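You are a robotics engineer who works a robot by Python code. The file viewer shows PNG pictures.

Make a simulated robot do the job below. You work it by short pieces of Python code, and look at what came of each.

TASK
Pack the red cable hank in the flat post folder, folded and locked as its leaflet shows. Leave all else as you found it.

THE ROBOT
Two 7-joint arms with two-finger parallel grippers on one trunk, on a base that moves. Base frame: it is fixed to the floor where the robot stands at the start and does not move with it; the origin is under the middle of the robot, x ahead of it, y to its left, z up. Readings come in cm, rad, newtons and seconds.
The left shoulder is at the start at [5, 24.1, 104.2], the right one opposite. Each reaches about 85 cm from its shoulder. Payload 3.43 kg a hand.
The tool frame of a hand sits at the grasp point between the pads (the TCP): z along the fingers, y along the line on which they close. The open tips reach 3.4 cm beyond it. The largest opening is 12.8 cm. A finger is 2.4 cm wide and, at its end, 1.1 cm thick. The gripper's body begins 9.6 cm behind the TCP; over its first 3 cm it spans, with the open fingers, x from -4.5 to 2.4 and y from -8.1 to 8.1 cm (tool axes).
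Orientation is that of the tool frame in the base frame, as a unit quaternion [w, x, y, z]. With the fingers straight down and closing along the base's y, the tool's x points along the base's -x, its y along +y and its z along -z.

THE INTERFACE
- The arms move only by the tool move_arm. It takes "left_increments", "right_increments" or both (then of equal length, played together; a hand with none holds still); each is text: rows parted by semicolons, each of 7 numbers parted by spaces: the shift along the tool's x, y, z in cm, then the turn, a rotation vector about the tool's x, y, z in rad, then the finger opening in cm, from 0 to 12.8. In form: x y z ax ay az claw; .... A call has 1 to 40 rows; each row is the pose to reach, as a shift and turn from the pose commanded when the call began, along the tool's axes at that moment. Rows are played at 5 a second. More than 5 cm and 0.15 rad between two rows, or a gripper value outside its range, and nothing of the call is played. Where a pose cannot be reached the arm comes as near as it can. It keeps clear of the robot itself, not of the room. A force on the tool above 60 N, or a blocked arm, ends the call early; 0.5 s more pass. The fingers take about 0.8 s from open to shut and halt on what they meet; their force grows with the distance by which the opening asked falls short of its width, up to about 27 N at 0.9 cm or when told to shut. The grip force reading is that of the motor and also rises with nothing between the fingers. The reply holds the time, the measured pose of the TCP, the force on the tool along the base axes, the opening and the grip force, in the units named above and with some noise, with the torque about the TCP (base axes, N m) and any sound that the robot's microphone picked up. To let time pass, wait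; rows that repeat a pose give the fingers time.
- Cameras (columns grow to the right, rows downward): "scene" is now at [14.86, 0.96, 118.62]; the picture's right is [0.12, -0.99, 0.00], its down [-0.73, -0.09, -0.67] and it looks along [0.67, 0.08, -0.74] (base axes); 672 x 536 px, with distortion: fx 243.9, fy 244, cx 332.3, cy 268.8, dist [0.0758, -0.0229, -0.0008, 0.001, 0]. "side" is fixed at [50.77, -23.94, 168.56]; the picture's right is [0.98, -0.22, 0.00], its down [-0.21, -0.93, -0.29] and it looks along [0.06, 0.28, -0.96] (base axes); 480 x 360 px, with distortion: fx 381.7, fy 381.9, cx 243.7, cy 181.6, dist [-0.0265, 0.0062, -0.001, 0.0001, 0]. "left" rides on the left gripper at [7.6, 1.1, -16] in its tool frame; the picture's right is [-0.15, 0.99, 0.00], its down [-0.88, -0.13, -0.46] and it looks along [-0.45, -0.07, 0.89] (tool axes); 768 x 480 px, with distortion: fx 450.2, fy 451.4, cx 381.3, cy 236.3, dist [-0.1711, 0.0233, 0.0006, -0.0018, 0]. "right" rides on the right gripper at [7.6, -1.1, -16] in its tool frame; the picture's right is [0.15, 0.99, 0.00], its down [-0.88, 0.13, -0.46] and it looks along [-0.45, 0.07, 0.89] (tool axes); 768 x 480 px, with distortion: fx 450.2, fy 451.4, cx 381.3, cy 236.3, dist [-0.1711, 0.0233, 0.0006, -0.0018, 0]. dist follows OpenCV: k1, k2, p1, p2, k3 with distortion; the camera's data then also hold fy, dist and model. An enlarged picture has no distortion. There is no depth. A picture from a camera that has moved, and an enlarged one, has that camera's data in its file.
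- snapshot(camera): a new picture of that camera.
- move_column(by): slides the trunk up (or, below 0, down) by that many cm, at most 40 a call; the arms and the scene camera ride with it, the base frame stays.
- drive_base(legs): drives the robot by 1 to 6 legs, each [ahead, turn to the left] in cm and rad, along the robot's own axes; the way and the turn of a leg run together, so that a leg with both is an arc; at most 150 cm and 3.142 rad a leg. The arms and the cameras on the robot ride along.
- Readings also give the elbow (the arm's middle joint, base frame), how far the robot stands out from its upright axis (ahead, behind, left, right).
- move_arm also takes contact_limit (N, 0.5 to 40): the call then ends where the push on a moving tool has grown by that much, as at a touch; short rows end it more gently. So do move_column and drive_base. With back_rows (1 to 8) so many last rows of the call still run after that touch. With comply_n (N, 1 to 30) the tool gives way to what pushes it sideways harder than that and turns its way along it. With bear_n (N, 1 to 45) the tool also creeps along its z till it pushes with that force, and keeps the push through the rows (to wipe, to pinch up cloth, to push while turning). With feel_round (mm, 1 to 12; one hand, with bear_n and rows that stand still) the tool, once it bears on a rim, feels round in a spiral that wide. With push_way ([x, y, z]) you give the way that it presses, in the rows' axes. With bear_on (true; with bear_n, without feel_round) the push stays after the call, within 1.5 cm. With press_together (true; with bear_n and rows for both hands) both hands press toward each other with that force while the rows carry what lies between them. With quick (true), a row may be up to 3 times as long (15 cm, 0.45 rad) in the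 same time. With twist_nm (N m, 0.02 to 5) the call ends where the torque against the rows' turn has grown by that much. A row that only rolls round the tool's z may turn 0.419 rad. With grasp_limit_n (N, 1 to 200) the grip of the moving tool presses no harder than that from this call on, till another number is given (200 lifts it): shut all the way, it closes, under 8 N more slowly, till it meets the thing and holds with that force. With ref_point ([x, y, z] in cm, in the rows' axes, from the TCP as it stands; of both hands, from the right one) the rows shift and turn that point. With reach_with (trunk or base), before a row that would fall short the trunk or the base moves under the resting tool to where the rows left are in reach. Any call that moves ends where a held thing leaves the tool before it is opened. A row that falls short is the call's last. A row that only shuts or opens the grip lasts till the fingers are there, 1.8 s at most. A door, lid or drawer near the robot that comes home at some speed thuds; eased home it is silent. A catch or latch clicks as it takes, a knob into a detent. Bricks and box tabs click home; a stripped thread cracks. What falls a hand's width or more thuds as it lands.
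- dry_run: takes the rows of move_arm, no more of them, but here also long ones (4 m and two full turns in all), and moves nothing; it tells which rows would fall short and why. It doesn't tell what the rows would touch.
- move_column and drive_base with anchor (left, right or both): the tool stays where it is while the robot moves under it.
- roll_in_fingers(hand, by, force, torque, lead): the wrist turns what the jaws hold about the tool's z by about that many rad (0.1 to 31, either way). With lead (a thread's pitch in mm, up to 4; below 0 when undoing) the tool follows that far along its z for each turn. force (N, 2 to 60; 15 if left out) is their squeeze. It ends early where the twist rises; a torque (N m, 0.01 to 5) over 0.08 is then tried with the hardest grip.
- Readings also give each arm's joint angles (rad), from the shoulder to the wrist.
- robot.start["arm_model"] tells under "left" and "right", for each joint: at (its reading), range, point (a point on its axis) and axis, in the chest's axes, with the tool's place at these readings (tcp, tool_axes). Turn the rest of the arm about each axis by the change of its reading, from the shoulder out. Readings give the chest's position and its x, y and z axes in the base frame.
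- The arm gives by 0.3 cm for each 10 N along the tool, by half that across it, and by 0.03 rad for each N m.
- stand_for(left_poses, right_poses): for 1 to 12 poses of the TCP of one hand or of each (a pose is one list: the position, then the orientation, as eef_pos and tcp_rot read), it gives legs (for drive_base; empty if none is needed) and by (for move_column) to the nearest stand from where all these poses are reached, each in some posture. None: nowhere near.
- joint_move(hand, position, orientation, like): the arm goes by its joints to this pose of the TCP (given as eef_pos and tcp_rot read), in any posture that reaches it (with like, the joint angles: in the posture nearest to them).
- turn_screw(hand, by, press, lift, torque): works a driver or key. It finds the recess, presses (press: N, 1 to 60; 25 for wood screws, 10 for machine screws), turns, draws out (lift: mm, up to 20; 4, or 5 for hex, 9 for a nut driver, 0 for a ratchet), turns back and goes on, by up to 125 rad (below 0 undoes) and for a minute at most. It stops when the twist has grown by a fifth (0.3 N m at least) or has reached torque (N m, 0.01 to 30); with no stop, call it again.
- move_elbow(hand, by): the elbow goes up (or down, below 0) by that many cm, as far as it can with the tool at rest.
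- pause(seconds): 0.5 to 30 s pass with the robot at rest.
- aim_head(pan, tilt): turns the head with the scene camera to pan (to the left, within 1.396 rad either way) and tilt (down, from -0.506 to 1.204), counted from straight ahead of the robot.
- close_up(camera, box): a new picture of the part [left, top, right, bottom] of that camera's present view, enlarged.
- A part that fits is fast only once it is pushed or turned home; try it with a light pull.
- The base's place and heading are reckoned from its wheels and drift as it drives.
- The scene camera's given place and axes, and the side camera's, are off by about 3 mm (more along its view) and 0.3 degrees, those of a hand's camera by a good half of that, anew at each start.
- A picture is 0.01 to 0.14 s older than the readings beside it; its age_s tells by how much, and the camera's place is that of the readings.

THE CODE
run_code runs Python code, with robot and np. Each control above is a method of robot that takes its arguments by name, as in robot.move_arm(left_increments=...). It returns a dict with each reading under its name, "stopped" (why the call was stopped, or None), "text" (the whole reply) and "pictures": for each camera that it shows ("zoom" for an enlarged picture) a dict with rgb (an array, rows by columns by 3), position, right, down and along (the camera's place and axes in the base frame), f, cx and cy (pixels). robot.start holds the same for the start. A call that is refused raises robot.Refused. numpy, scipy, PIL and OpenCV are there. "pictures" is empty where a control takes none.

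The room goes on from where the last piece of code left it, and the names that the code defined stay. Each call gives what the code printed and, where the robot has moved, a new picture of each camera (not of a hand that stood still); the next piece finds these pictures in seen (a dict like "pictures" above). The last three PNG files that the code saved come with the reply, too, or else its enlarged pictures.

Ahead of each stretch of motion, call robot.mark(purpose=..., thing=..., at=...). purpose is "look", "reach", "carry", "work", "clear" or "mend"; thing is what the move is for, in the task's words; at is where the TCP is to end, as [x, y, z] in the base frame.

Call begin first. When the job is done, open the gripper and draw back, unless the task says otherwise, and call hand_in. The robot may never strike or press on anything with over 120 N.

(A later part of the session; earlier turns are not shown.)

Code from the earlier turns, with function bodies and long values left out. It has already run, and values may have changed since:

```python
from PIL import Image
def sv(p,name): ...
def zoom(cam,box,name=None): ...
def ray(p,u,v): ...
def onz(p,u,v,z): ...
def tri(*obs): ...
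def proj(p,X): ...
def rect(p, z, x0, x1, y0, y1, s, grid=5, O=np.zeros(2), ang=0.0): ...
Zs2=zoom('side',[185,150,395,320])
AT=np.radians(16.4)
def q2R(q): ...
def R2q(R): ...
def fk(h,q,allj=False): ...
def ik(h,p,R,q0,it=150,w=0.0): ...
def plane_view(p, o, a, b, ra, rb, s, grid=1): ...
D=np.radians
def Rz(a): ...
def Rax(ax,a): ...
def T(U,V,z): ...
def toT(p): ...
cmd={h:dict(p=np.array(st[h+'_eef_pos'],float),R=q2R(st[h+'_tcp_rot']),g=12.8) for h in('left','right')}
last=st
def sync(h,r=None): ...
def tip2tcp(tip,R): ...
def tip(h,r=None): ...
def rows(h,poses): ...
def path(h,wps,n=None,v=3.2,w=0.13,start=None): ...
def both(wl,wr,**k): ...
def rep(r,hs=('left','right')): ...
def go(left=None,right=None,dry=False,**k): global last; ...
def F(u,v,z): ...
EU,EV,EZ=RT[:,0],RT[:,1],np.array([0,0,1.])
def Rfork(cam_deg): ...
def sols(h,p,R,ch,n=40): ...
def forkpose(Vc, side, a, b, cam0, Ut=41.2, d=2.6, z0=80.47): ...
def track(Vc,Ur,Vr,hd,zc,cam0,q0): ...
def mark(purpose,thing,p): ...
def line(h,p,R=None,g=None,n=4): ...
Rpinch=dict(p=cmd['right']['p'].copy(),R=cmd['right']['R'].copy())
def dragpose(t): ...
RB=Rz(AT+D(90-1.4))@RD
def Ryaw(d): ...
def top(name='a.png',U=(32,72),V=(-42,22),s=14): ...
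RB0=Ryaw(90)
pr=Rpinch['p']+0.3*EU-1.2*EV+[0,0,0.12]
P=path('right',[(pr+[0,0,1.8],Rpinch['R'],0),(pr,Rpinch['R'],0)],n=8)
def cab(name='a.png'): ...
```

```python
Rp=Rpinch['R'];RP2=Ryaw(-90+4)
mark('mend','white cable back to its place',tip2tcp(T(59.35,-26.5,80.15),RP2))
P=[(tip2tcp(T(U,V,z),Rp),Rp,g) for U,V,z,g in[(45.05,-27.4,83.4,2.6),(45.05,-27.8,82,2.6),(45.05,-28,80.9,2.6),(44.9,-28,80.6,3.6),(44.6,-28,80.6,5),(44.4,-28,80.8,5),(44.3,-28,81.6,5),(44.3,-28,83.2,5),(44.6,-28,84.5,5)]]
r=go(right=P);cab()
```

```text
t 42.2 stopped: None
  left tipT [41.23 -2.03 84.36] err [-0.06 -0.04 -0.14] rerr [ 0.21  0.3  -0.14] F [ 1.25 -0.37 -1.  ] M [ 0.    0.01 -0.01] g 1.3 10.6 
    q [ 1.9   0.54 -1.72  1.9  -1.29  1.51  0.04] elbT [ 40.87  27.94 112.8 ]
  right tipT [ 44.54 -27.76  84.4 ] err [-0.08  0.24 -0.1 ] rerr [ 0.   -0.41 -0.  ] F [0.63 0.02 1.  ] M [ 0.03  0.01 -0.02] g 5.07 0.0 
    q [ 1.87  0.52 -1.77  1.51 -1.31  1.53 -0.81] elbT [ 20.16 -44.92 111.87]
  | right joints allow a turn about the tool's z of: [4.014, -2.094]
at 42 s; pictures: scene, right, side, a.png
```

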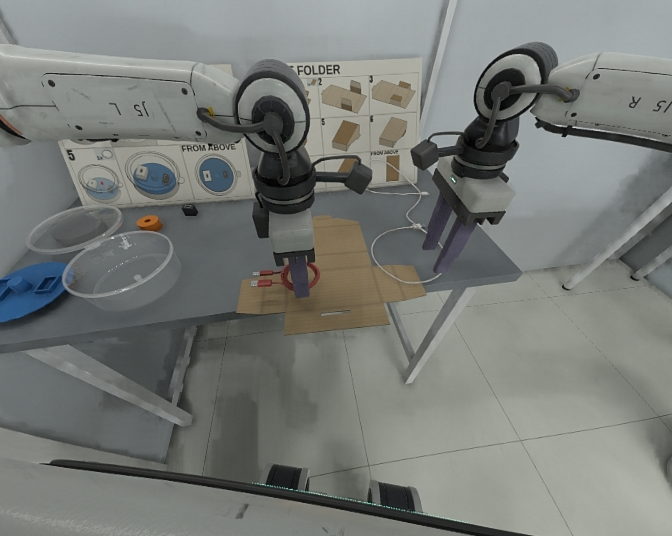

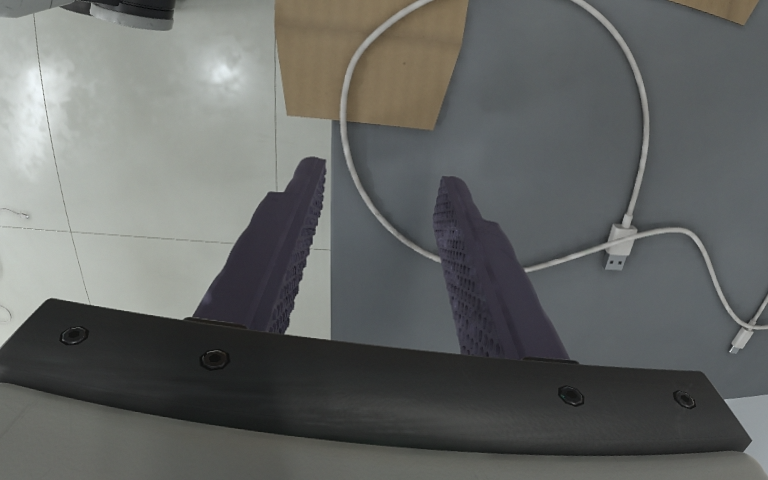

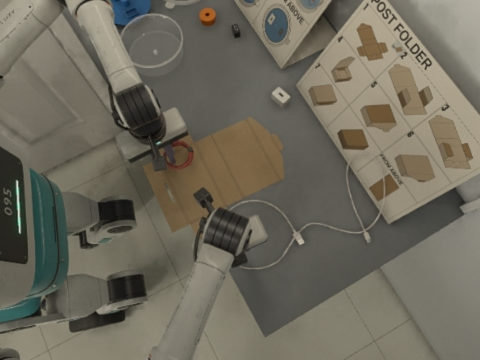

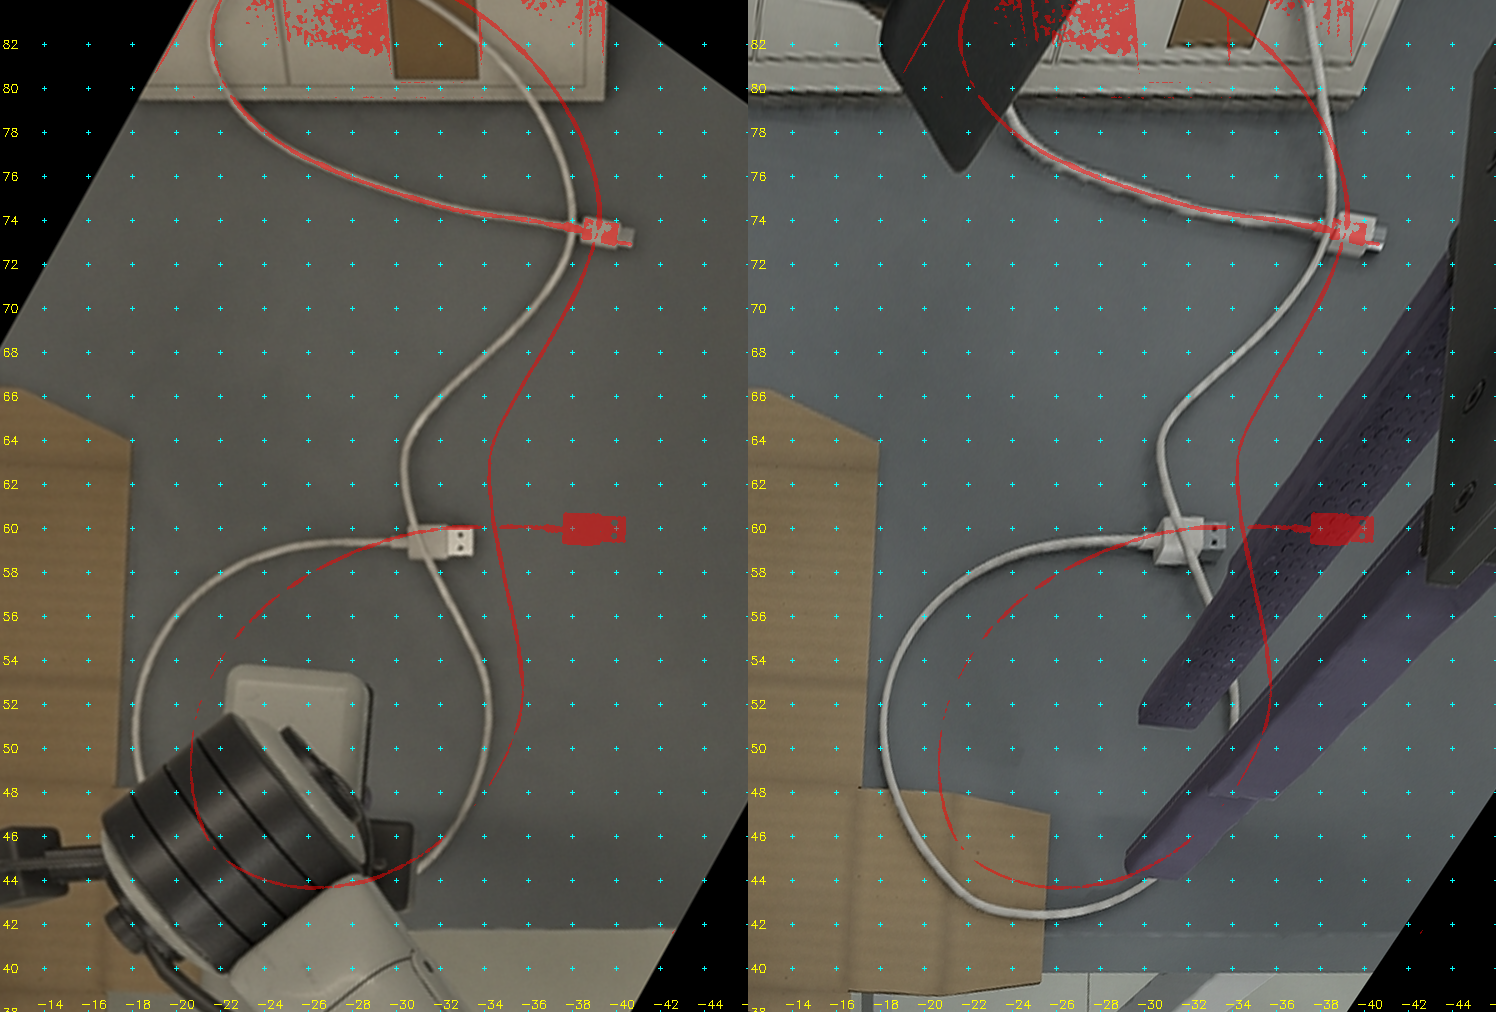

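```python
print([toT(onz(seen['right'],u,v,80.4)) for u,v in[(646,120),(643,150),(637,185),(629,215)]])
for lean in(4,6,8):
    RP2=Rax(EV,-D(lean))@Ryaw(-90+4)
    P=path('right',[(tip2tcp(T(57,-26.7,84),RP2),RP2,2),(tip2tcp(T(59.35,-26.5,80.3),RP2),RP2,1.8),(tip2tcp(T(60,-33.5,80.3),RP2),RP2,1.8)])
    print(lean,toT(RP2[:,2]),ik('right',P[-1][0]-np.array(last['chest position']),RP2,last['right_joint angles'])[:2]);go(right=P,dry=True)
```

```text
[array([ 59.22, -23.99,  80.4 ]), array([ 59.52, -25.71,  80.4 ]), array([ 59.76, -27.83,  80.4 ]), array([ 59.82, -29.77,  80.4 ])]
4 [ 0.07  0.   -1.  ] (array([ 1.65,  0.01, -1.77,  0.3 , -1.36,  1.52, -1.64]), 3.242260299023119e-05)
every row is in reach
6 [ 0.1  -0.   -0.99] (array([ 1.67,  0.12, -1.76,  0.52, -1.38,  1.46, -1.53]), 9.491325612833415e-06)
every row is in reach
8 [ 0.14 -0.   -0.99] (array([ 1.68,  0.18, -1.76,  0.65, -1.4 ,  1.42, -1.47]), 2.3302758868451322e-05)
every row is in reach
at 42 s; pictures: scene, side
```

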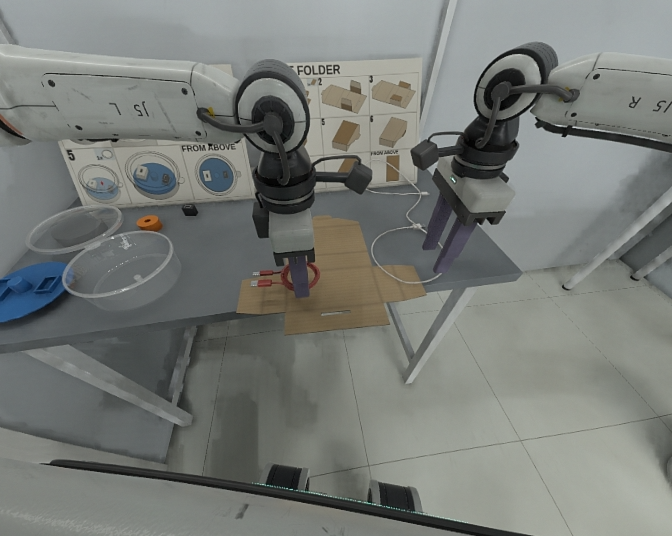

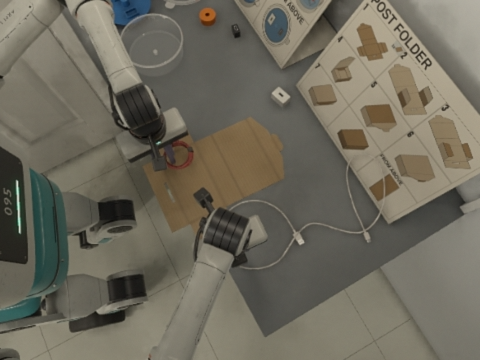

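```python
RP2=Rax(EV,-D(5))@Ryaw(-90+6);RP3=Rax(EV,-D(5))@Ryaw(-90+2)
mark('mend','white cable back to its place',tip2tcp(T(60.1,-33.7,80.2),RP3))
r=go(right=path('right',[(tip2tcp(T(57.5,-26.7,83.5),RP2),RP2,2.2),(tip2tcp(T(59.55,-26.6,80.7),RP2),RP2,2.0)]))
r=go(right=line('right',tip2tcp(T(59.55,-26.6,80.08),RP2),n=3),contact_limit=2.5)
p=cmd['right']['p'].copy()
r=go(right=[(p,RP2,0),(p,RP2,0)])
```

```text
t 44.2 stopped: None
  left tipT [41.21 -2.03 84.37] err [-0.07 -0.04 -0.13] rerr [ 0.21  0.3  -0.14] F [ 0.42 -1.06 -1.1 ] M [ 0.01  0.02 -0.01] g 1.3 10.2 
    q [ 1.9   0.54 -1.72  1.9  -1.29  1.51  0.04] elbT [ 40.87  27.94 112.8 ]
  right tipT [ 59.66 -26.64  80.64] err [ 0.1  -0.03 -0.06] rerr [-0.06 -0.12 -0.04] F [-0.2   0.37  0.2 ] M [-0.    0.03 -0.05] g 2.22 0.2 
    q [ 1.69  0.05 -1.75  0.63 -1.39  1.48 -1.4 ] elbT [ 27.69 -33.08 107.35]
  | right joints allow a turn about the tool's z of: [4.363, -1.571]
t 45.5 stopped: stopped in row 3 (right hand): the force on the tool changed by as much as was asked; the commanded pose now lies on the row's line, as far along as the tool got
  left tipT [41.22 -2.02 84.36] err [-0.07 -0.03 -0.14] rerr [ 0.21  0.3  -0.14] F [ 0.58 -0.17 -0.1 ] M [ 0.04 -0.04  0.03] g 1.3 10.5 
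    q [ 1.9   0.54 -1.72  1.9  -1.29  1.51  0.04] elbT [ 40.87  27.94 112.8 ]
  right tipT [ 59.63 -26.49  80.27] err [0. 0. 0.] rerr [0. 0. 0.] F [-0.08 -0.29  0.6 ] M [0.   0.04 0.02] g 2.22 0.1 
    q [ 1.68  0.05 -1.75  0.63 -1.39  1.47 -1.39] elbT [ 27.47 -32.7  107.27]
  | right joints allow a turn about the tool's z of: [4.363, -1.571]
  | stopped in row 3 (right hand): the force on the tool changed by as much as was asked; the commanded pose now lies on the row's line, as far along as the tool got
t 46.7 stopped: None
  left tipT [41.22 -2.02 84.36] err [-0.07 -0.03 -0.14] rerr [ 0.21  0.3  -0.14] F [-0.22 -0.04 -0.7 ] M [-0.01  0.    0.02] g 1.3 10.7 
    q [ 1.9   0.54 -1.72  1.9  -1.29  1.51  0.04] elbT [ 40.87  27.94 112.8 ]
  right tipT [ 59.46 -26.54  80.14] err [-0.17 -0.04 -0.13] rerr [-0.05 -0.12 -0.2 ] F [-0.4 -0.3  0.7] M [ 0.03  0.01 -0.02] g 0.21 24.2 
    q [ 1.68  0.06 -1.75  0.64 -1.39  1.47 -1.39] elbT [ 27.79 -33.06 107.02]
  | right joints allow a turn about the tool's z of: [4.363, -1.571]
at 47 s; pictures: scene, right, side
```

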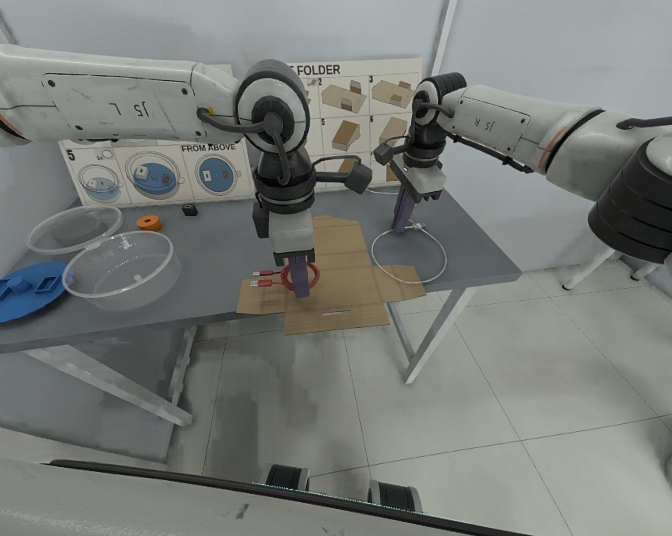

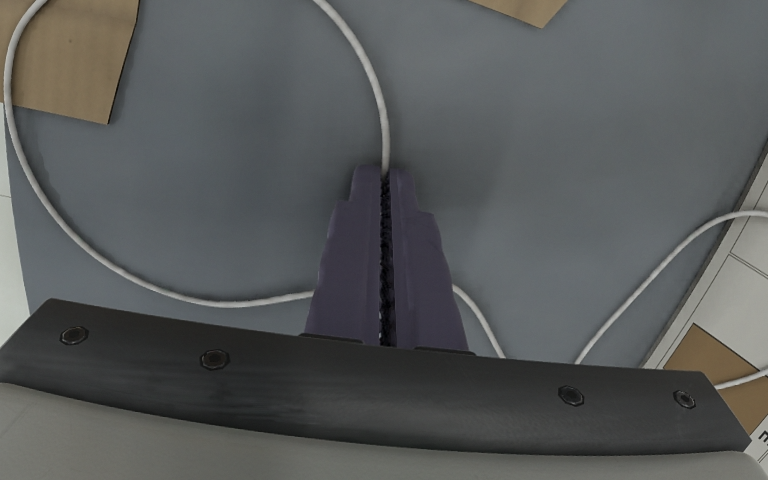

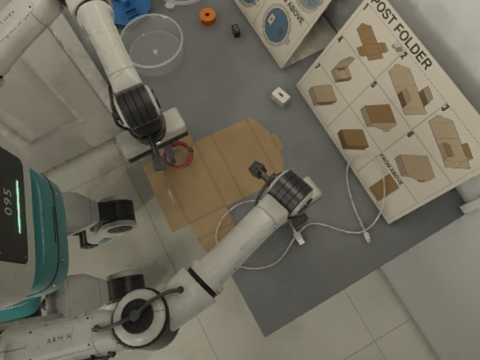

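```python
r=go(right=path('right',[(tip2tcp(T(59.7,-28,80.4),RP2),RP2,0),(tip2tcp(T(60.3,-33.7,80.35),RP3),RP3,0)],n=8));cab()
```

```text
t 48.7 stopped: None
  left tipT [41.21 -2.03 84.36] err [-0.07 -0.04 -0.14] rerr [ 0.21  0.3  -0.14] F [-0.01 -0.73  0.5 ] M [0.03 0.01 0.03] g 1.3 10.7 
    q [ 1.9   0.54 -1.72  1.9  -1.29  1.51  0.04] elbT [ 40.87  27.94 112.8 ]
  right tipT [ 60.1  -33.77  80.28] err [-0.21 -0.08 -0.07] rerr [ 0.17 -0.09  0.03] F [0.76 0.09 0.7 ] M [-0.01  0.   -0.03] g 0.27 11.4 
    q [ 1.66  0.07 -1.74  0.41 -1.39  1.49 -1.55] elbT [ 27.57 -33.43 106.41]
  | right joints allow a turn about the tool's z of: [4.538, -1.396]
at 49 s; pictures: scene, right, side, a.png
```

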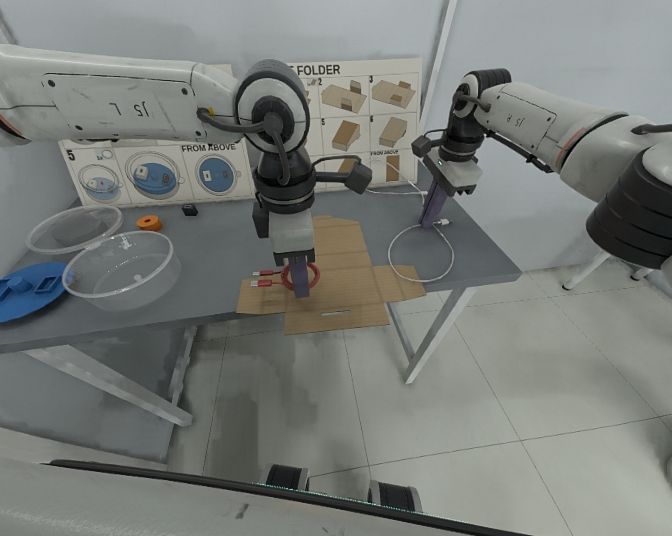

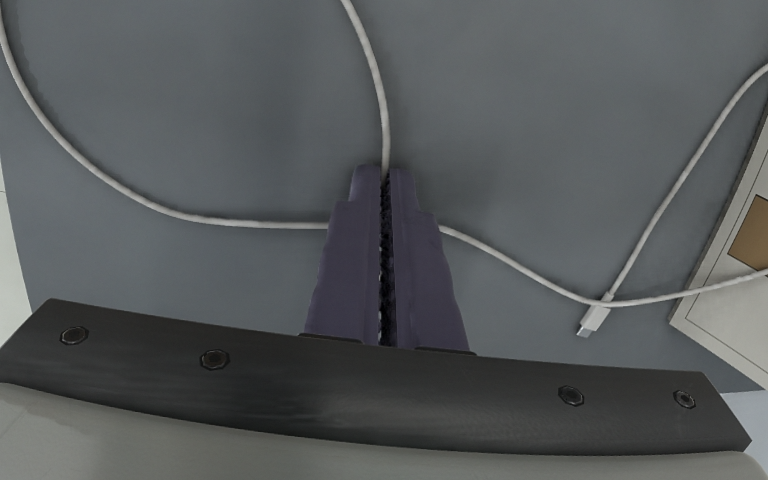

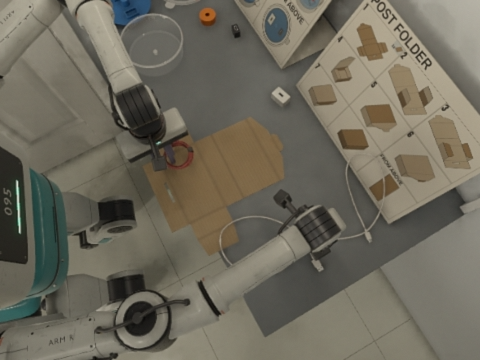

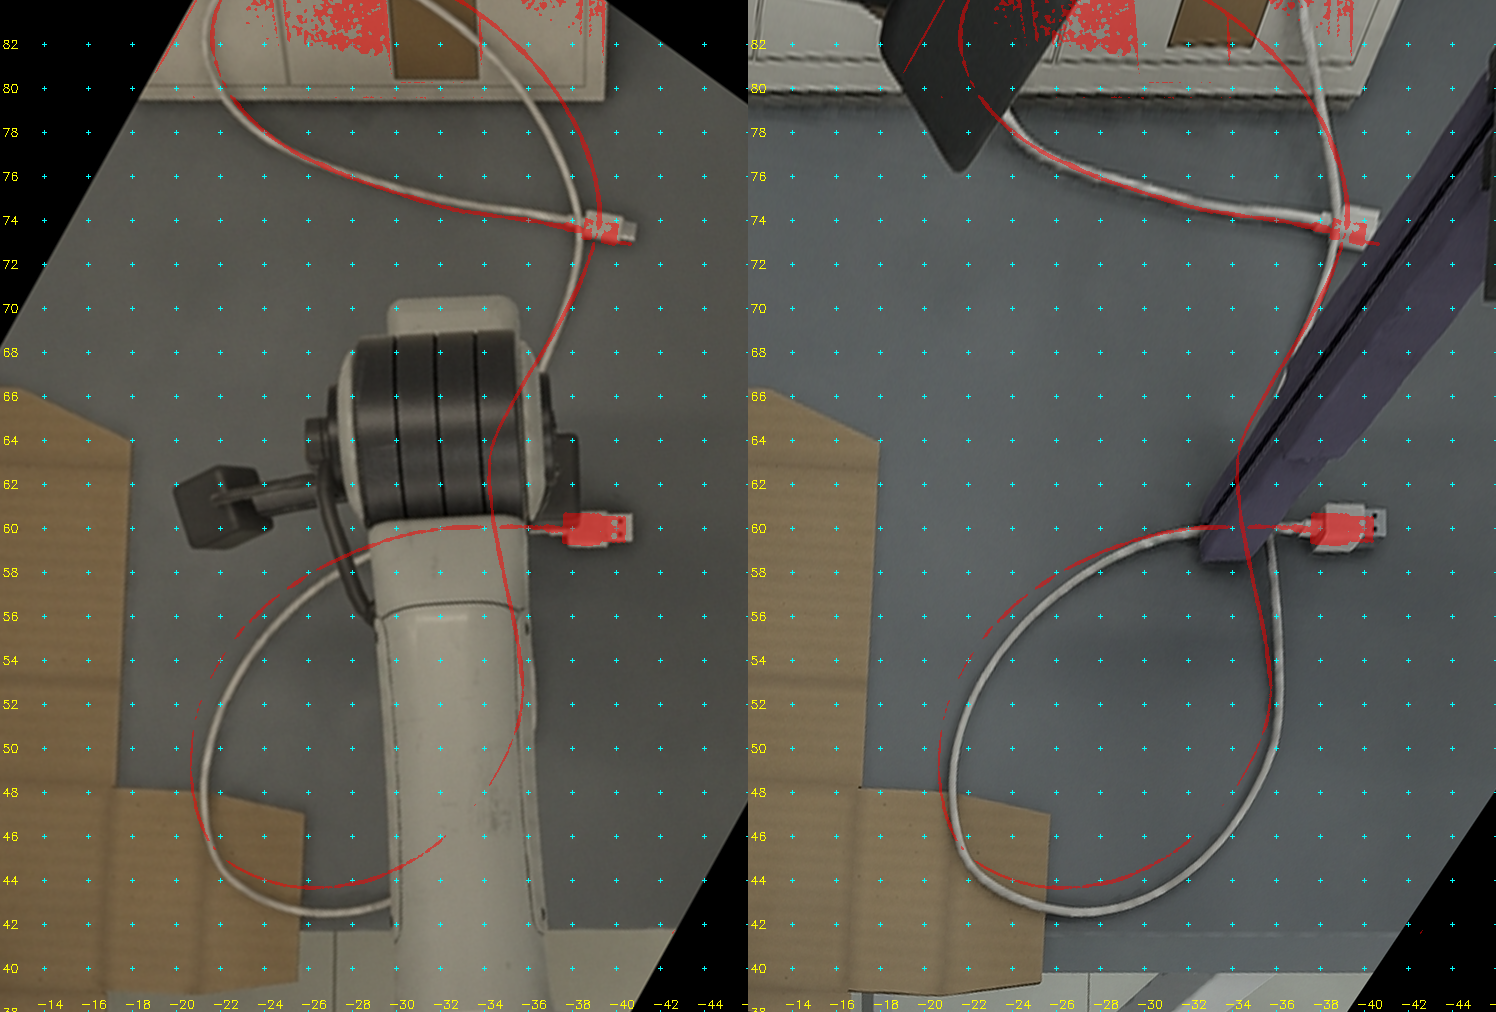

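```python
Rr=Rax(EV,-D(20))@Ryaw(-90)
mark('clear','white cable',tip2tcp(T(46,-41,92),Rr))
p=cmd['right']['p'].copy()
P=[(p,RP3,2.4),(p,RP3,2.4),(p+0.7*EV+[0,0,0.1],RP3,2.4),(p+1.0*EV+[0,0,1.0],RP3,2.4)]
P+=path('right',[(p+1.0*EV+[0,0,4.5],RP3,2.4),(tip2tcp(T(46,-41,92),Rr),Rr,2.4)],start=P[-1],n=9)
r=go(right=P);cab()
Ur,Vr,hd=-14.7,2.8,-3
ch=T(Ur,Vr,104.2);Rc=Rz(AT+D(hd))
def sols2(h,p,R,n=30):
    s=sols(h,Rc.T@(p-ch),Rc.T@R,np.zeros(3),n);return s
for nm,(Vc,side,a,b,c0) in dict(pre=(-7.9,-1,0,0,0),r0=(-1,-1,0,0,0),r1=(-1,-1,85,205,0),l0=(-1,1,0,0,180),l1=(-1,1,85,205,180)).items():
    s=sols2('right',*forkpose(Vc,side,a,b,c0,z0=80.15),n=40);print(nm);print(s[::max(1,len(s)//9)])
```

```text
t 52.0 stopped: None
  left tipT [41.22 -2.01 84.37] err [-0.06 -0.03 -0.13] rerr [ 0.21  0.3  -0.14] F [ 0.24  0.45 -1.  ] M [-0.03  0.04  0.01] g 1.3 10.8 
    q [ 1.9   0.54 -1.71  1.9  -1.29  1.51  0.04] elbT [ 41.03  27.82 112.42]
  right tipT [ 45.82 -40.92  91.92] err [-0.21  0.07 -0.08] rerr [ 0.   -0.4   0.12] F [ 0.5   0.27 -0.3 ] M [-0.    0.02  0.02] g 2.45 0.0 
    q [ 1.98  0.93 -1.72  1.68 -1.46  1.41 -1.11] elbT [  9.13 -52.37 111.85]
  | right joints allow a turn about the tool's z of: [4.014, -1.745]
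pre
[[ -0.18   0.25  -0.13   2.06  -0.39  -0.32  -0.98   1.49 -31.49 -29.98]
 [ -0.15  -0.31   0.24   2.06   0.79  -0.48  -2.57   2.41 -15.17 -29.64]
 [ -0.13   0.49  -0.3    2.06  -0.77  -0.46  -0.42   3.39 -38.05 -27.72]
 [  0.     0.72  -0.55   2.06  -0.9   -0.66  -0.08   6.8  -43.86 -23.91]
 [  0.32   0.95  -0.98   2.06  -0.92  -0.91   0.19  12.15 -48.31 -18.13]
 [  0.41   0.98  -1.09   2.06  -0.91  -0.96   0.24  13.33 -48.84 -16.87]
 [  0.91   1.03  -1.69   2.06  -0.85  -1.18   0.44  18.85 -49.64 -11.04]
 [  1.02   1.02  -1.82   2.06  -0.83  -1.22   0.48  19.98 -49.48  -9.86]
 [  1.45   0.87  -2.35   2.06  -0.71  -1.43   0.7   25.67 -46.96  -3.99]
 [  1.56   0.78  -2.52   2.06  -0.65  -1.51   0.8   27.84 -45.09  -1.77]
 [  1.59   0.75  -2.56   2.06  -0.63  -1.53   0.83  28.42 -44.49  -1.19]
 [ -0.13  -0.4    0.31   2.06  -2.29   0.55   0.44   3.29 -12.63 -28.82]
 [ -0.14   0.46  -0.28   2.06   2.4    0.44   2.68   3.13 -37.39 -28.03]
 [ -0.04   0.67  -0.48   2.06   2.26   0.61   2.99   5.87 -42.62 -24.94]
 [  0.23   0.91  -0.87   2.06   2.22   0.86  -3.    10.94 -47.62 -19.42]
 [  1.46   0.87  -2.37   2.06   2.43   1.44  -2.43  25.85 -46.83  -3.8 ]
 [  1.48   0.85  -2.39   2.06   2.44   1.45  -2.42  26.15 -46.6   -3.5 ]]
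r0
[[ -0.1    0.27  -0.4    2.05  -0.84  -0.51  -0.57   3.77 -31.77 -30.08]
 [ -0.22  -0.4    0.05   2.05   0.57  -0.35  -2.5    0.75 -12.1  -28.34]
 [  0.01   0.47  -0.59   2.05  -0.93  -0.69  -0.31   7.03 -37.26 -28.08]
 [  0.3    0.71  -0.97   2.05  -0.92  -0.97  -0.03  13.23 -43.17 -23.12]
 [  1.39   0.67  -2.27   2.05  -0.59  -1.57   0.61  29.6  -42.14  -5.92]
 [  1.58   0.49  -2.54   2.05  -0.43  -1.7    0.83  32.92 -37.66  -1.37]
 [ -0.19   0.01  -0.21   2.05   2.65   0.33   2.01   1.17 -23.93 -30.83]
 [ -0.22  -0.29  -0.02   2.05  -2.82   0.3    0.98   0.45 -15.31 -29.45]
 [ -0.22  -0.4    0.05   2.05  -2.57   0.35   0.64   0.76 -12.1  -28.34]
 [  0.12   0.59  -0.74   2.05   2.21   0.82   2.97   9.63 -40.27 -26.13]
 [  0.75   0.83  -1.51   2.05   2.32   1.25  -2.91  20.44 -45.61 -16.26]
 [  1.32   0.71  -2.19   2.05   2.51   1.54  -2.58  28.61 -43.    -7.16]]
r1
[[ -0.07  -0.01  -0.52   2.04  -0.92  -0.6    1.91   4.69 -22.93 -31.05]
 [ -0.23  -0.4   -0.27   2.04  -0.44  -0.3    1.11   0.32 -11.5  -28.01]
 [ -0.23  -0.4   -0.27   2.04  -0.44  -0.3    1.12   0.32 -11.5  -28.01]
 [ -0.23  -0.4   -0.27   2.04  -0.44  -0.3    1.12   0.32 -11.5  -28.01]
 [ -0.23  -0.4   -0.27   2.04  -0.44  -0.3    1.11   0.32 -11.5  -28.01]
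 [  0.34   0.42  -1.     2.04  -0.9   -1.09   2.41  15.69 -35.29 -26.94]
 [  0.53   0.51  -1.21   2.04  -0.84  -1.24   2.55  19.79 -37.58 -23.77]
 [  1.01   0.55  -1.73   2.04  -0.65  -1.53   2.86  28.04 -38.69 -14.89]
 [  1.19   0.51  -1.92   2.04  -0.55  -1.62   3.    30.7  -37.65 -11.02]
 [  1.19   0.51  -1.92   2.04  -0.55  -1.62   3.    30.7  -37.65 -11.02]
 [  1.48   0.36  -2.24   2.04  -0.34  -1.75  -3.    34.28 -33.7   -4.  ]
 [  1.48   0.36  -2.24   2.04  -0.34  -1.75  -3.    34.28 -33.7   -4.  ]
 [ -0.1   -0.06  -0.48   2.04   2.25   0.55  -1.3    3.83 -21.35 -30.92]
 [  0.05   0.16  -0.66   2.04   2.19   0.77  -1.03   7.99 -27.88 -30.69]
 [  0.37   0.44  -1.03   2.04   2.25   1.11  -0.71  16.4  -35.75 -26.46]
 [  1.26   0.48  -2.     2.04   2.64   1.66  -0.08  31.7  -36.95  -9.35]]
l0
[[  0.16  -0.4   -0.9    1.33  -1.55  -0.89   2.91  10.63 -10.56 -27.39]
 [  0.16  -0.4   -0.9    1.33  -1.55  -0.89   2.91  10.63 -10.56 -27.39]
 [  0.16  -0.4   -0.9    1.33  -1.55  -0.89   2.91  10.63 -10.56 -27.39]
 [  0.16  -0.4   -0.9    1.33  -1.55  -0.89   2.91  10.63 -10.56 -27.39]
 [  0.32  -0.3   -1.08   1.33  -1.33  -1.08   2.94  14.97 -13.19 -27.33]
 [  0.44  -0.25  -1.21   1.33  -1.19  -1.2    2.99  18.22 -14.66 -26.48]
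 [  0.47  -0.24  -1.25   1.34  -1.15  -1.24   3.    19.08 -14.97 -26.15]
 [  0.47  -0.24  -1.25   1.34  -1.15  -1.24   3.    19.08 -14.98 -26.14]
 [  0.91  -0.2   -1.73   1.34  -0.63  -1.58  -3.    28.52 -15.98 -18.6 ]
 [  1.38  -0.4   -2.24   1.33   0.06  -1.73  -2.52  32.17 -10.56  -6.58]
 [  0.16  -0.4   -0.9    1.33   1.6    0.89  -0.23  10.63 -10.56 -27.39]
 [  0.93  -0.2   -1.75   1.33   2.54   1.59   0.16  28.83 -15.89 -18.16]
 [  1.14  -0.27  -1.98   1.33   2.83   1.69   0.36  31.42 -14.19 -13.  ]]
l1
[[  0.2   -0.12  -0.93   1.73  -1.21  -0.96  -0.02  12.18 -18.79 -29.76]
 [ -0.09  -0.4   -0.65   1.73  -1.44  -0.57  -0.16   4.03 -10.89 -28.1 ]
 [ -0.09  -0.4   -0.65   1.73  -1.44  -0.57  -0.16   4.03 -10.89 -28.1 ]
 [ -0.09  -0.4   -0.65   1.73  -1.44  -0.57  -0.16   4.03 -10.89 -28.1 ]
 [  0.8    0.1   -1.52   1.73  -0.76  -1.52   0.36  27.28 -25.34 -21.61]
 [  0.84   0.1   -1.56   1.73  -0.73  -1.55   0.39  28.05 -25.37 -20.8 ]
 [  1.24   0.03  -1.96   1.73  -0.34  -1.77   0.76  34.16 -23.08 -10.66]
 [ -0.09  -0.4   -0.65   1.73   1.7    0.57   2.98   4.03 -10.89 -28.1 ]
 [  0.94   0.1   -1.66   1.73   2.5    1.61  -2.67  29.92 -25.27 -18.52]
 [  1.27   0.02  -1.98   1.73   2.83   1.77  -2.36  34.36 -22.82 -10.08]
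 [  1.74  -0.34  -2.44   1.73  -2.81   1.77  -1.75  33.71 -12.68   3.21]
 [  1.79  -0.4   -2.49   1.73  -2.73   1.74  -1.66  32.76 -10.93   4.56]]
at 52 s; pictures: scene, right, side, a.png
```

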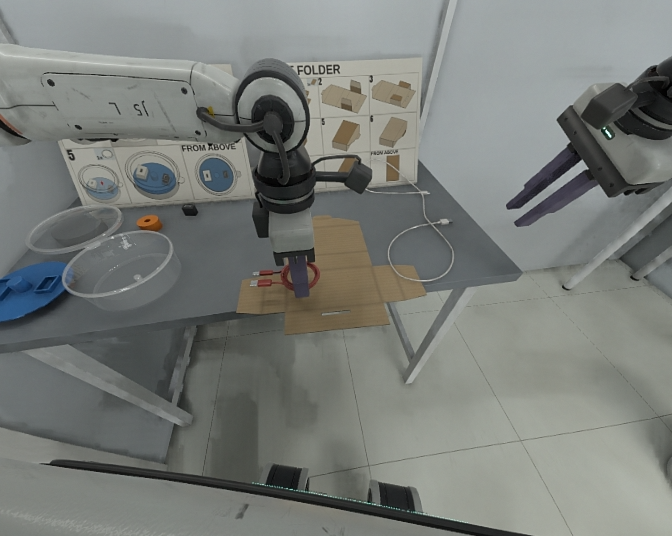

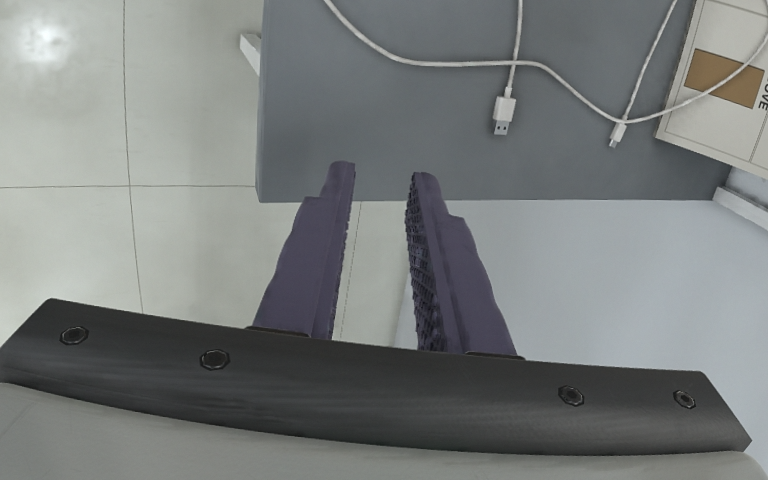

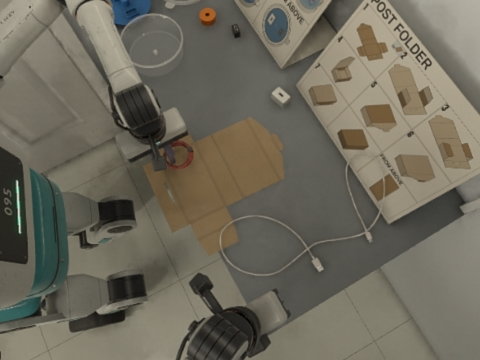

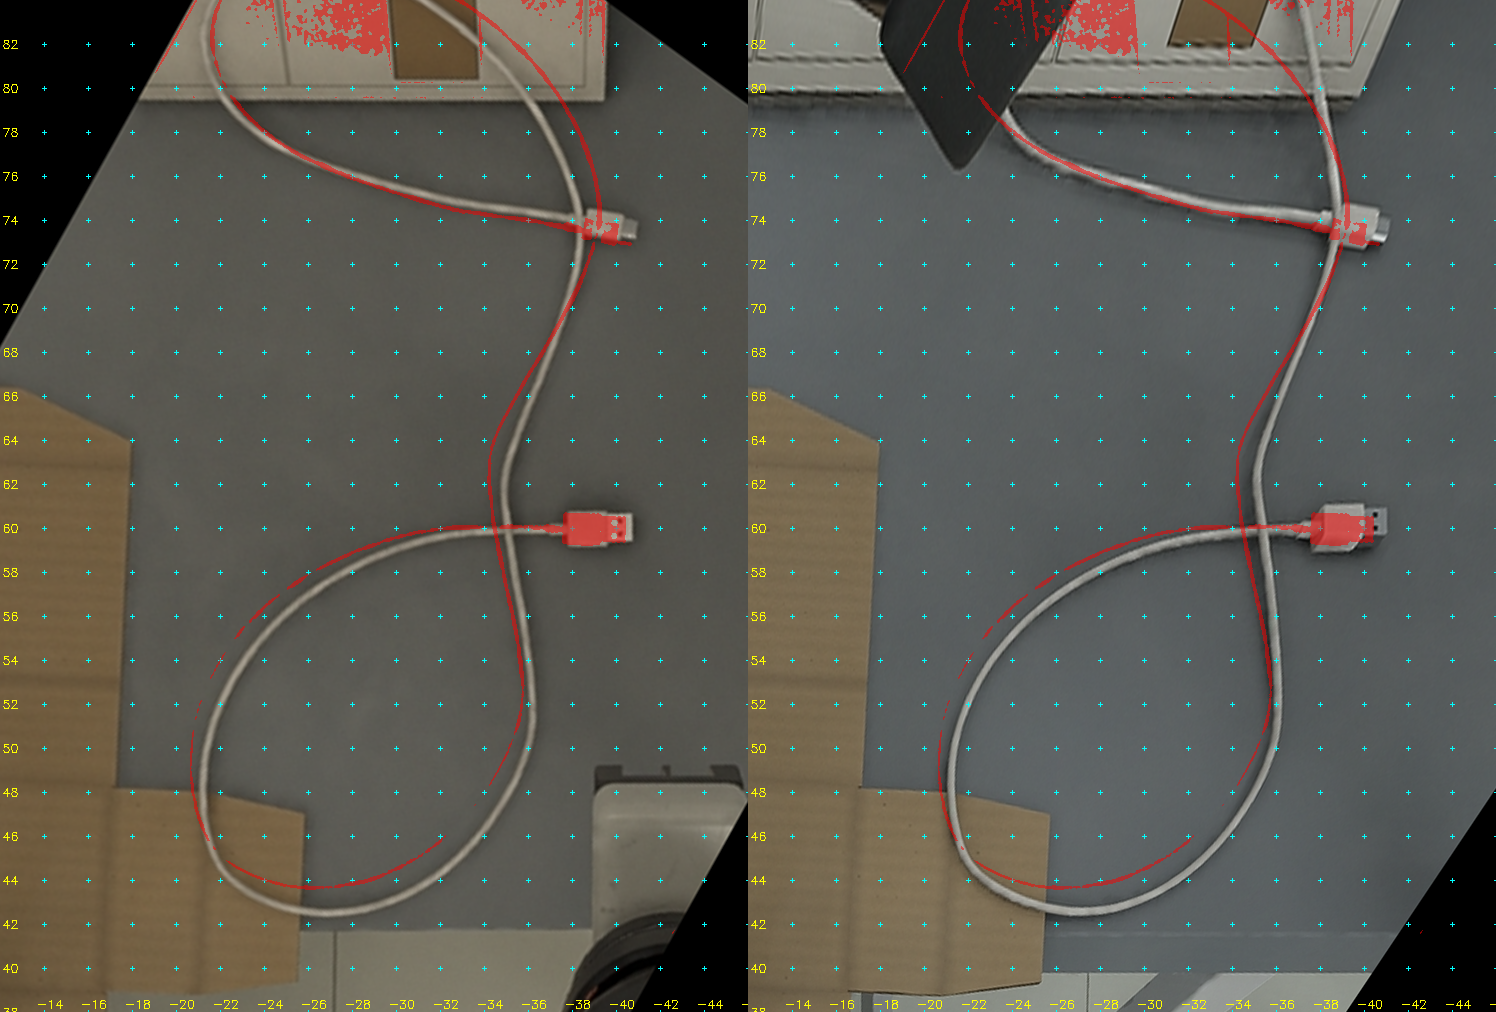

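```python
mark('reach','post folder right wing',tip2tcp(T(41,-23.4,80.15),Rfork(0)))
r=robot.drive_base(legs=[[-14.8,0.234]],anchor='left');last=r;rep(r);print(r['robot x, y, heading'],r['chest position'],r['chest axes'],r['stands out'])
sync('left');sync('right')
```

```text
t 55.7 stopped: None
  left tipT [41.42 -1.81 84.4 ] err [ 0.12  0.19 -0.1 ] rerr [-0.07  0.09  0.27] F [ 0.62 -0.39 -0.7 ] M [ 0.05 -0.02  0.  ] g 1.3 10.8 
    q [ 1.77 -0.06 -1.69  0.83 -1.34  1.61 -0.64] elbT [ 21.93  20.9  109.86]
  right tipT [ 39.95 -26.65  91.89] err [-6.03 14.09 -0.11] rerr [-0.23 -0.12 13.61] F [-0.06 -0.19  0.7 ] M [-0.01 -0.02  0.04] g 2.45 0.1 
    q [ 1.98  0.92 -1.71  1.66 -1.47  1.42 -1.11] elbT [  7.18 -45.99 111.86]
[-14.4, -1.62, 0.236] [-14.33, -1.7, 104.25] [[0.9722, 0.2339, 0.0001], [-0.2339, 0.9722, 0.0], [-0.0001, -0.0001, 1.0]] [62.6, 28.0, 29.5, 54.1]
at 56 s; pictures: scene, right, side
```

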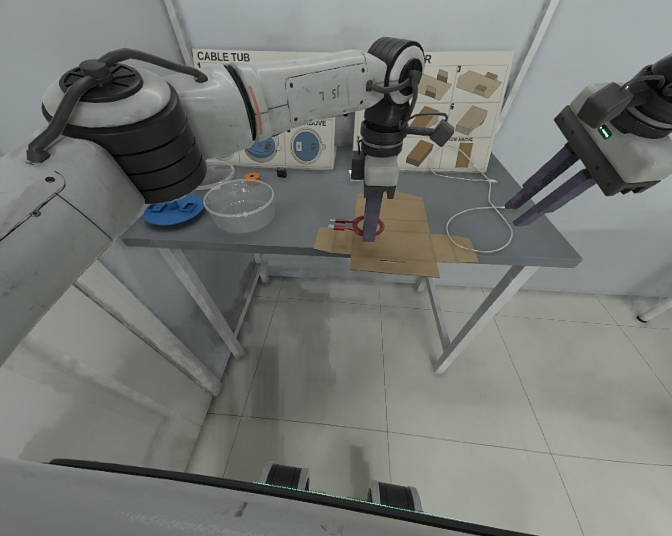

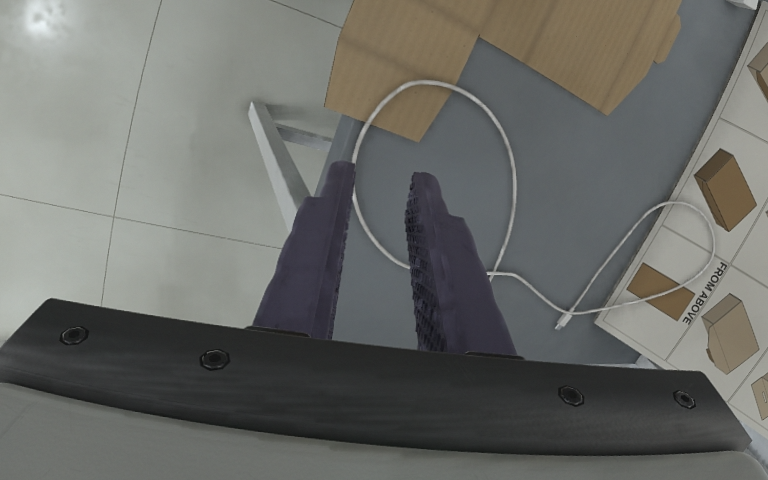

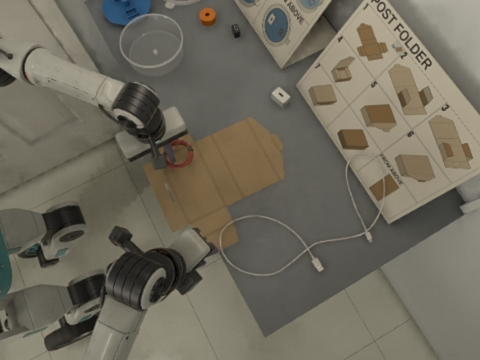

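```python
def chest(r=None):
    r=r or last; return np.array(r['chest position']),np.array(r['chest axes']).T
ch,Rc=chest()
Rpre=Rz(D(-2.7))@Rfork(0);ppre=tip2tcp(T(33,-23.0,82),Rpre)
q0=np.array(last['right_joint angles'])
q1,e,el=ik('right',Rc.T@(ppre-ch),Rc.T@Rpre,[1.1,1.1,-1.9,2.2,-0.8,-1.3,0.5]);print(q1,e,el)
for t in np.linspace(0,1,9):
    p,R,P_,A_=fk('right',q0+(q1-q0)*t,True);print(t,'tip',toT(ch+Rc@(p+3.4*R[:,2])),'cam',toT(ch+Rc@(p+R@[7.6,-1.1,-16])),'wr',toT(ch+Rc@P_[5]))
pl=robot.snapshot(camera='left')['pictures']['left'];Zc=zoom('scene',[300,160,520,300])
Image.fromarray(np.hstack([rect(pl,80.25,32,70,-28,12,18,grid=2,ang=AT),rect(Zc,80.5,32,70,-28,12,18,grid=2,ang=AT)])).save('a.png')
Image.fromarray(rect(seen['right'],80.25,36,64,-44,-14,25,grid=2,ang=AT)).save('b.png')
```

```text
[ 1.    1.06 -1.97  2.33 -0.91 -1.51  0.38] 1.3787872419835368e-06 [ 18.61 -50.29  -9.74]
0.0 tip [ 40.05 -26.6   92.08] cam [ 30.78 -20.98 109.91] wr [ 31.04 -28.73 117.44]
0.125 tip [ 41.17 -18.1   87.69] cam [ 31.53 -17.9  106.19] wr [ 30.9  -27.67 110.75]
0.25 tip [ 40.7  -10.64  85.65] cam [ 31.4  -16.02 103.53] wr [ 29.63 -26.65 104.36]
0.375 tip [39.72 -5.41 85.65] cam [ 30.79 -15.84 101.36] wr [ 27.34 -25.67  98.49]
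0.5 tip [39.03 -3.22 86.72] cam [ 29.75 -17.39  98.89] wr [ 24.13 -24.75  93.31]
0.625 tip [38.8  -4.36 87.59] cam [ 27.94 -20.27  95.61] wr [ 20.2  -23.88  88.99]
0.75 tip [38.44 -8.56 87.21] cam [ 24.79 -23.77  91.45] wr [ 15.72 -23.07  85.62]
0.875 tip [ 36.87 -15.12  85.18] cam [ 19.89 -27.12  86.98] wr [ 10.93 -22.35  83.29]
1.0 tip [ 33. -23.  82.] cam [ 13.26 -29.67  83.1 ] wr [  6.03 -21.72  82.  ]
at 56 s; pictures: a.png, b.png
```

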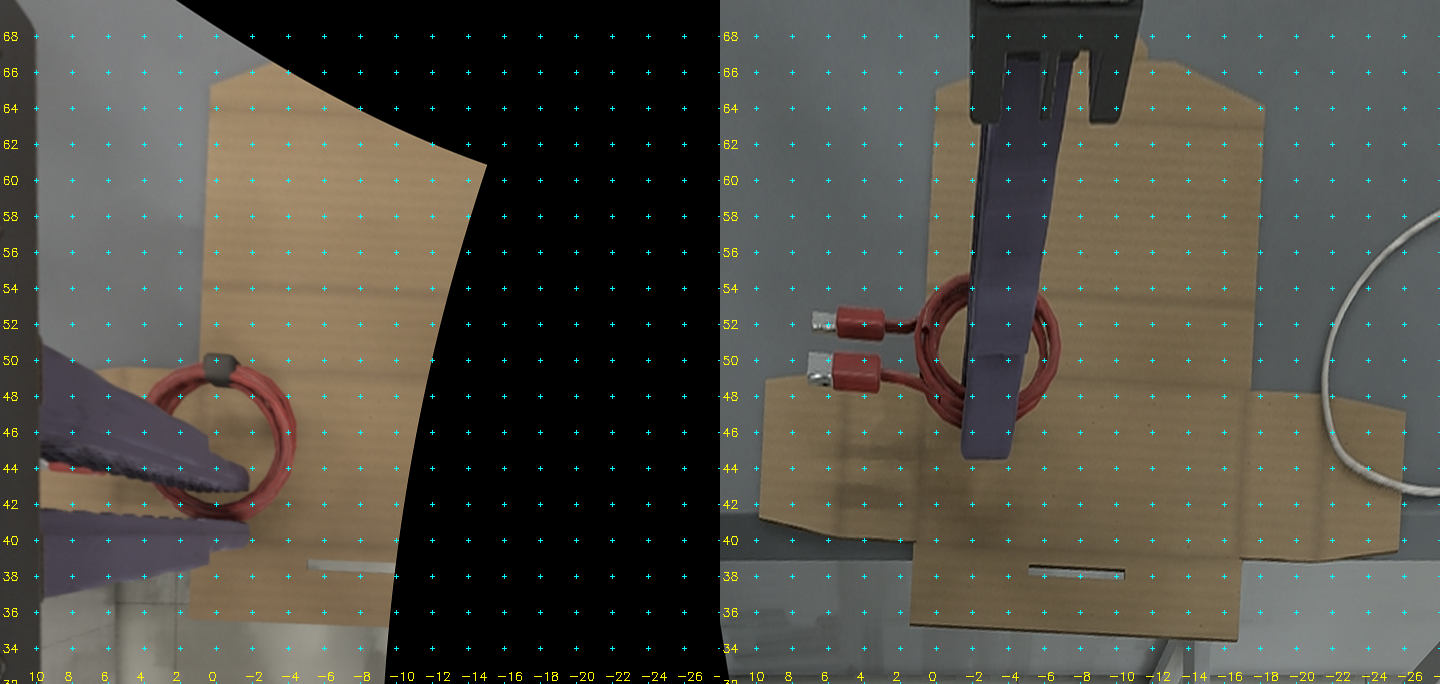

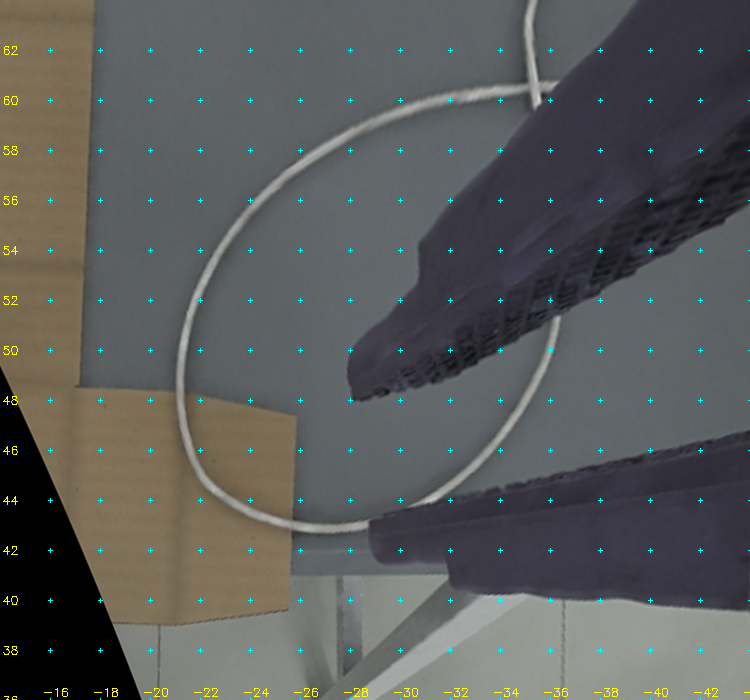

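```python
def jsim(h,q0,q1,show=False):
    out=[]
    for t in np.linspace(0,1,11):
        p,R,P_,A_=fk(h,q0+(q1-q0)*t,True);out.append(np.r_[toT(ch+Rc@(p+3.4*R[:,2])),toT(ch+Rc@(p+R@[7.6,-1.1,-16]))])
    out=np.array(out)
    if show: print(out)
    return out
for tp,yaw in[((33,-23,82),-2.7),((32,-28,85),-5),((30,-34,86),-10),((30,-38,86),-10)]:
  for qs in([-0.3,0.4,-0.25,2.3,-0.7,-0.5,-0.5],[0.1,0.9,-0.8,2.3,-0.9,-0.9,0.1],[1.1,1.1,-1.9,2.2,-0.8,-1.3,0.5]):
    R=Rz(D(yaw))@Rfork(0);p=tip2tcp(T(*tp),R)
    q1,e,el=ik('right',Rc.T@(p-ch),Rc.T@R,qs);o=jsim('right',q0,q1)
    print(tp,q1,'elb',el,'e %.3f'%e,'leftmost',o[o[:,1].argmax(),:3],'lowest',o[o[:,2].argmin(),:3])
```

```text
(33, -23, 82) [-0.45  0.36 -0.22  2.33 -0.87 -0.47 -0.53] elb [ -5.91 -34.58 -27.14] e 0.000 leftmost [27.97 10.78 93.52] lowest [ 33. -23.  82.]
(33, -23, 82) [-0.03  0.95 -0.82  2.33 -1.03 -1.05  0.05] elb [  5.73 -48.55 -19.18] e 0.000 leftmost [36.22  0.53 87.5 ] lowest [ 33. -23.  82.]
(33, -23, 82) [ 1.    1.06 -1.97  2.33 -0.91 -1.51  0.38] elb [ 18.61 -50.29  -9.74] e 0.000 leftmost [39.03 -3.22 86.72] lowest [ 33. -23.  82.]
(32, -28, 85) [-0.5   0.51 -0.08  2.43 -0.73 -0.54 -0.5 ] elb [ -6.32 -39.   -24.81] e 0.000 leftmost [28.93  7.81 96.05] lowest [ 32. -28.  85.]
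(32, -28, 85) [-0.11  1.17 -0.7   2.43 -0.95 -1.1   0.16] elb [  5.11 -52.1  -13.49] e 0.000 leftmost [36.82 -3.49 88.84] lowest [ 32. -28.  85.]
(32, -28, 85) [ 1.05  1.27 -1.97  2.43 -0.9  -1.42  0.41] elb [ 14.02 -53.22  -6.04] e 0.000 leftmost [38.53 -6.66 87.39] lowest [ 32. -28.  85.]
(30, -34, 86) [-0.63  0.54  0.11  2.46 -0.7  -0.52 -0.42] elb [ -9.01 -40.27 -22.54] e 0.000 leftmost [29.55  6.14 93.21] lowest [ 29.99 -33.99  86.  ]
(30, -34, 86) [-0.27  1.4  -0.6   2.46 -0.95 -1.23  0.38] elb [  4.96 -54.5   -6.46] e 0.000 leftmost [38.35 -8.28 86.65] lowest [38.72 -9.55 85.62]
(30, -34, 86) [ 1.06  1.47 -1.98  2.46 -0.93 -1.37  0.49] elb [  9.03 -54.75  -3.2 ] e 0.000 leftmost [ 38.67 -10.72  86.7 ] lowest [ 39.8  -13.13  85.47]
(30, -38, 86) [-0.69  0.59  0.26  2.41 -0.63 -0.42 -0.35] elb [ -9.71 -41.86 -20.83] e 0.000 leftmost [30.85  4.28 93.86] lowest [ 30.   -37.99  86.  ]
(30, -38, 86) [-0.35  1.62 -0.57  2.41 -0.97 -1.27  0.64] elb [  6.78 -55.13  -0.06] e 0.000 leftmost [ 39.85 -13.58  84.63] lowest [ 39.85 -13.58  84.63]
(30, -38, 86) [ 1.08  1.6  -1.98  2.41 -0.97 -1.22  0.6 ] elb [  5.41 -55.16  -1.12] e 0.000 leftmost [ 39.79 -14.81  84.9 ] lowest [ 39.79 -14.81  84.9 ]
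at 56 s; pictures: none, as the robot has not moved
```

```python
R=Rz(D(-10))@Rfork(0);p=tip2tcp(T(30,-35,88),R)
q1,e,el=ik('right',Rc.T@(p-ch),Rc.T@R,[1.3,1.3,-2.1,2.4,-0.9,-1.3,0.5]);jsim('right',q0,q1,True)
r=robot.joint_move(hand='right',position=[float(x) for x in p],orientation=R2q(R),like=[float(x) for x in q1]);last=r
cmd['right'].update(p=p,R=R);rep(r)
```

```text
[[ 40.05 -26.6   92.08  30.78 -20.98 109.91]
 [ 40.51 -22.02  88.75  31.06 -20.17 107.26]
 [ 40.22 -17.82  86.79  30.87 -19.94 105.32]
 [ 39.57 -14.51  86.15  30.33 -20.57 103.84]
 [ 38.9  -12.56  86.57  29.48 -22.16 102.51]
 [ 38.4  -12.3   87.6   28.23 -24.66 100.99]
 [ 38.01 -13.9   88.75  26.37 -27.82  99.05]
 [ 37.45 -17.32  89.53  23.67 -31.27  96.67]
 [ 36.27 -22.3   89.65  19.96 -34.57  93.98]
 [ 33.93 -28.4   89.06  15.2  -37.29  91.33]
 [ 30.   -34.99  88.     9.57 -39.11  89.1 ]]
t 59.7 stopped: None
  left tipT [41.4  -1.81 84.38] err [-0.02  0.01 -0.02] rerr [0. 0. 0.] F [ 0.15  0.16 -0.3 ] M [-0.02 -0.04 -0.01] g 1.3 10.6 
    q [ 1.76 -0.06 -1.69  0.83 -1.34  1.6  -0.64] elbT [ 21.93  20.9  109.86]
  right tipT [ 29.98 -34.84  87.94] err [-0.02  0.14 -0.04] rerr [0.37 0.32 0.31] F [-0.21 -1.08 -0.7 ] M [ 0.02 -0.01 -0.01] g 2.45 0.0 
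    q [ 1.17  1.56 -2.01  2.5  -0.88 -1.28  0.48] elbT [-10.36 -52.96 102.34]
at 60 s; pictures: scene, right, side
```

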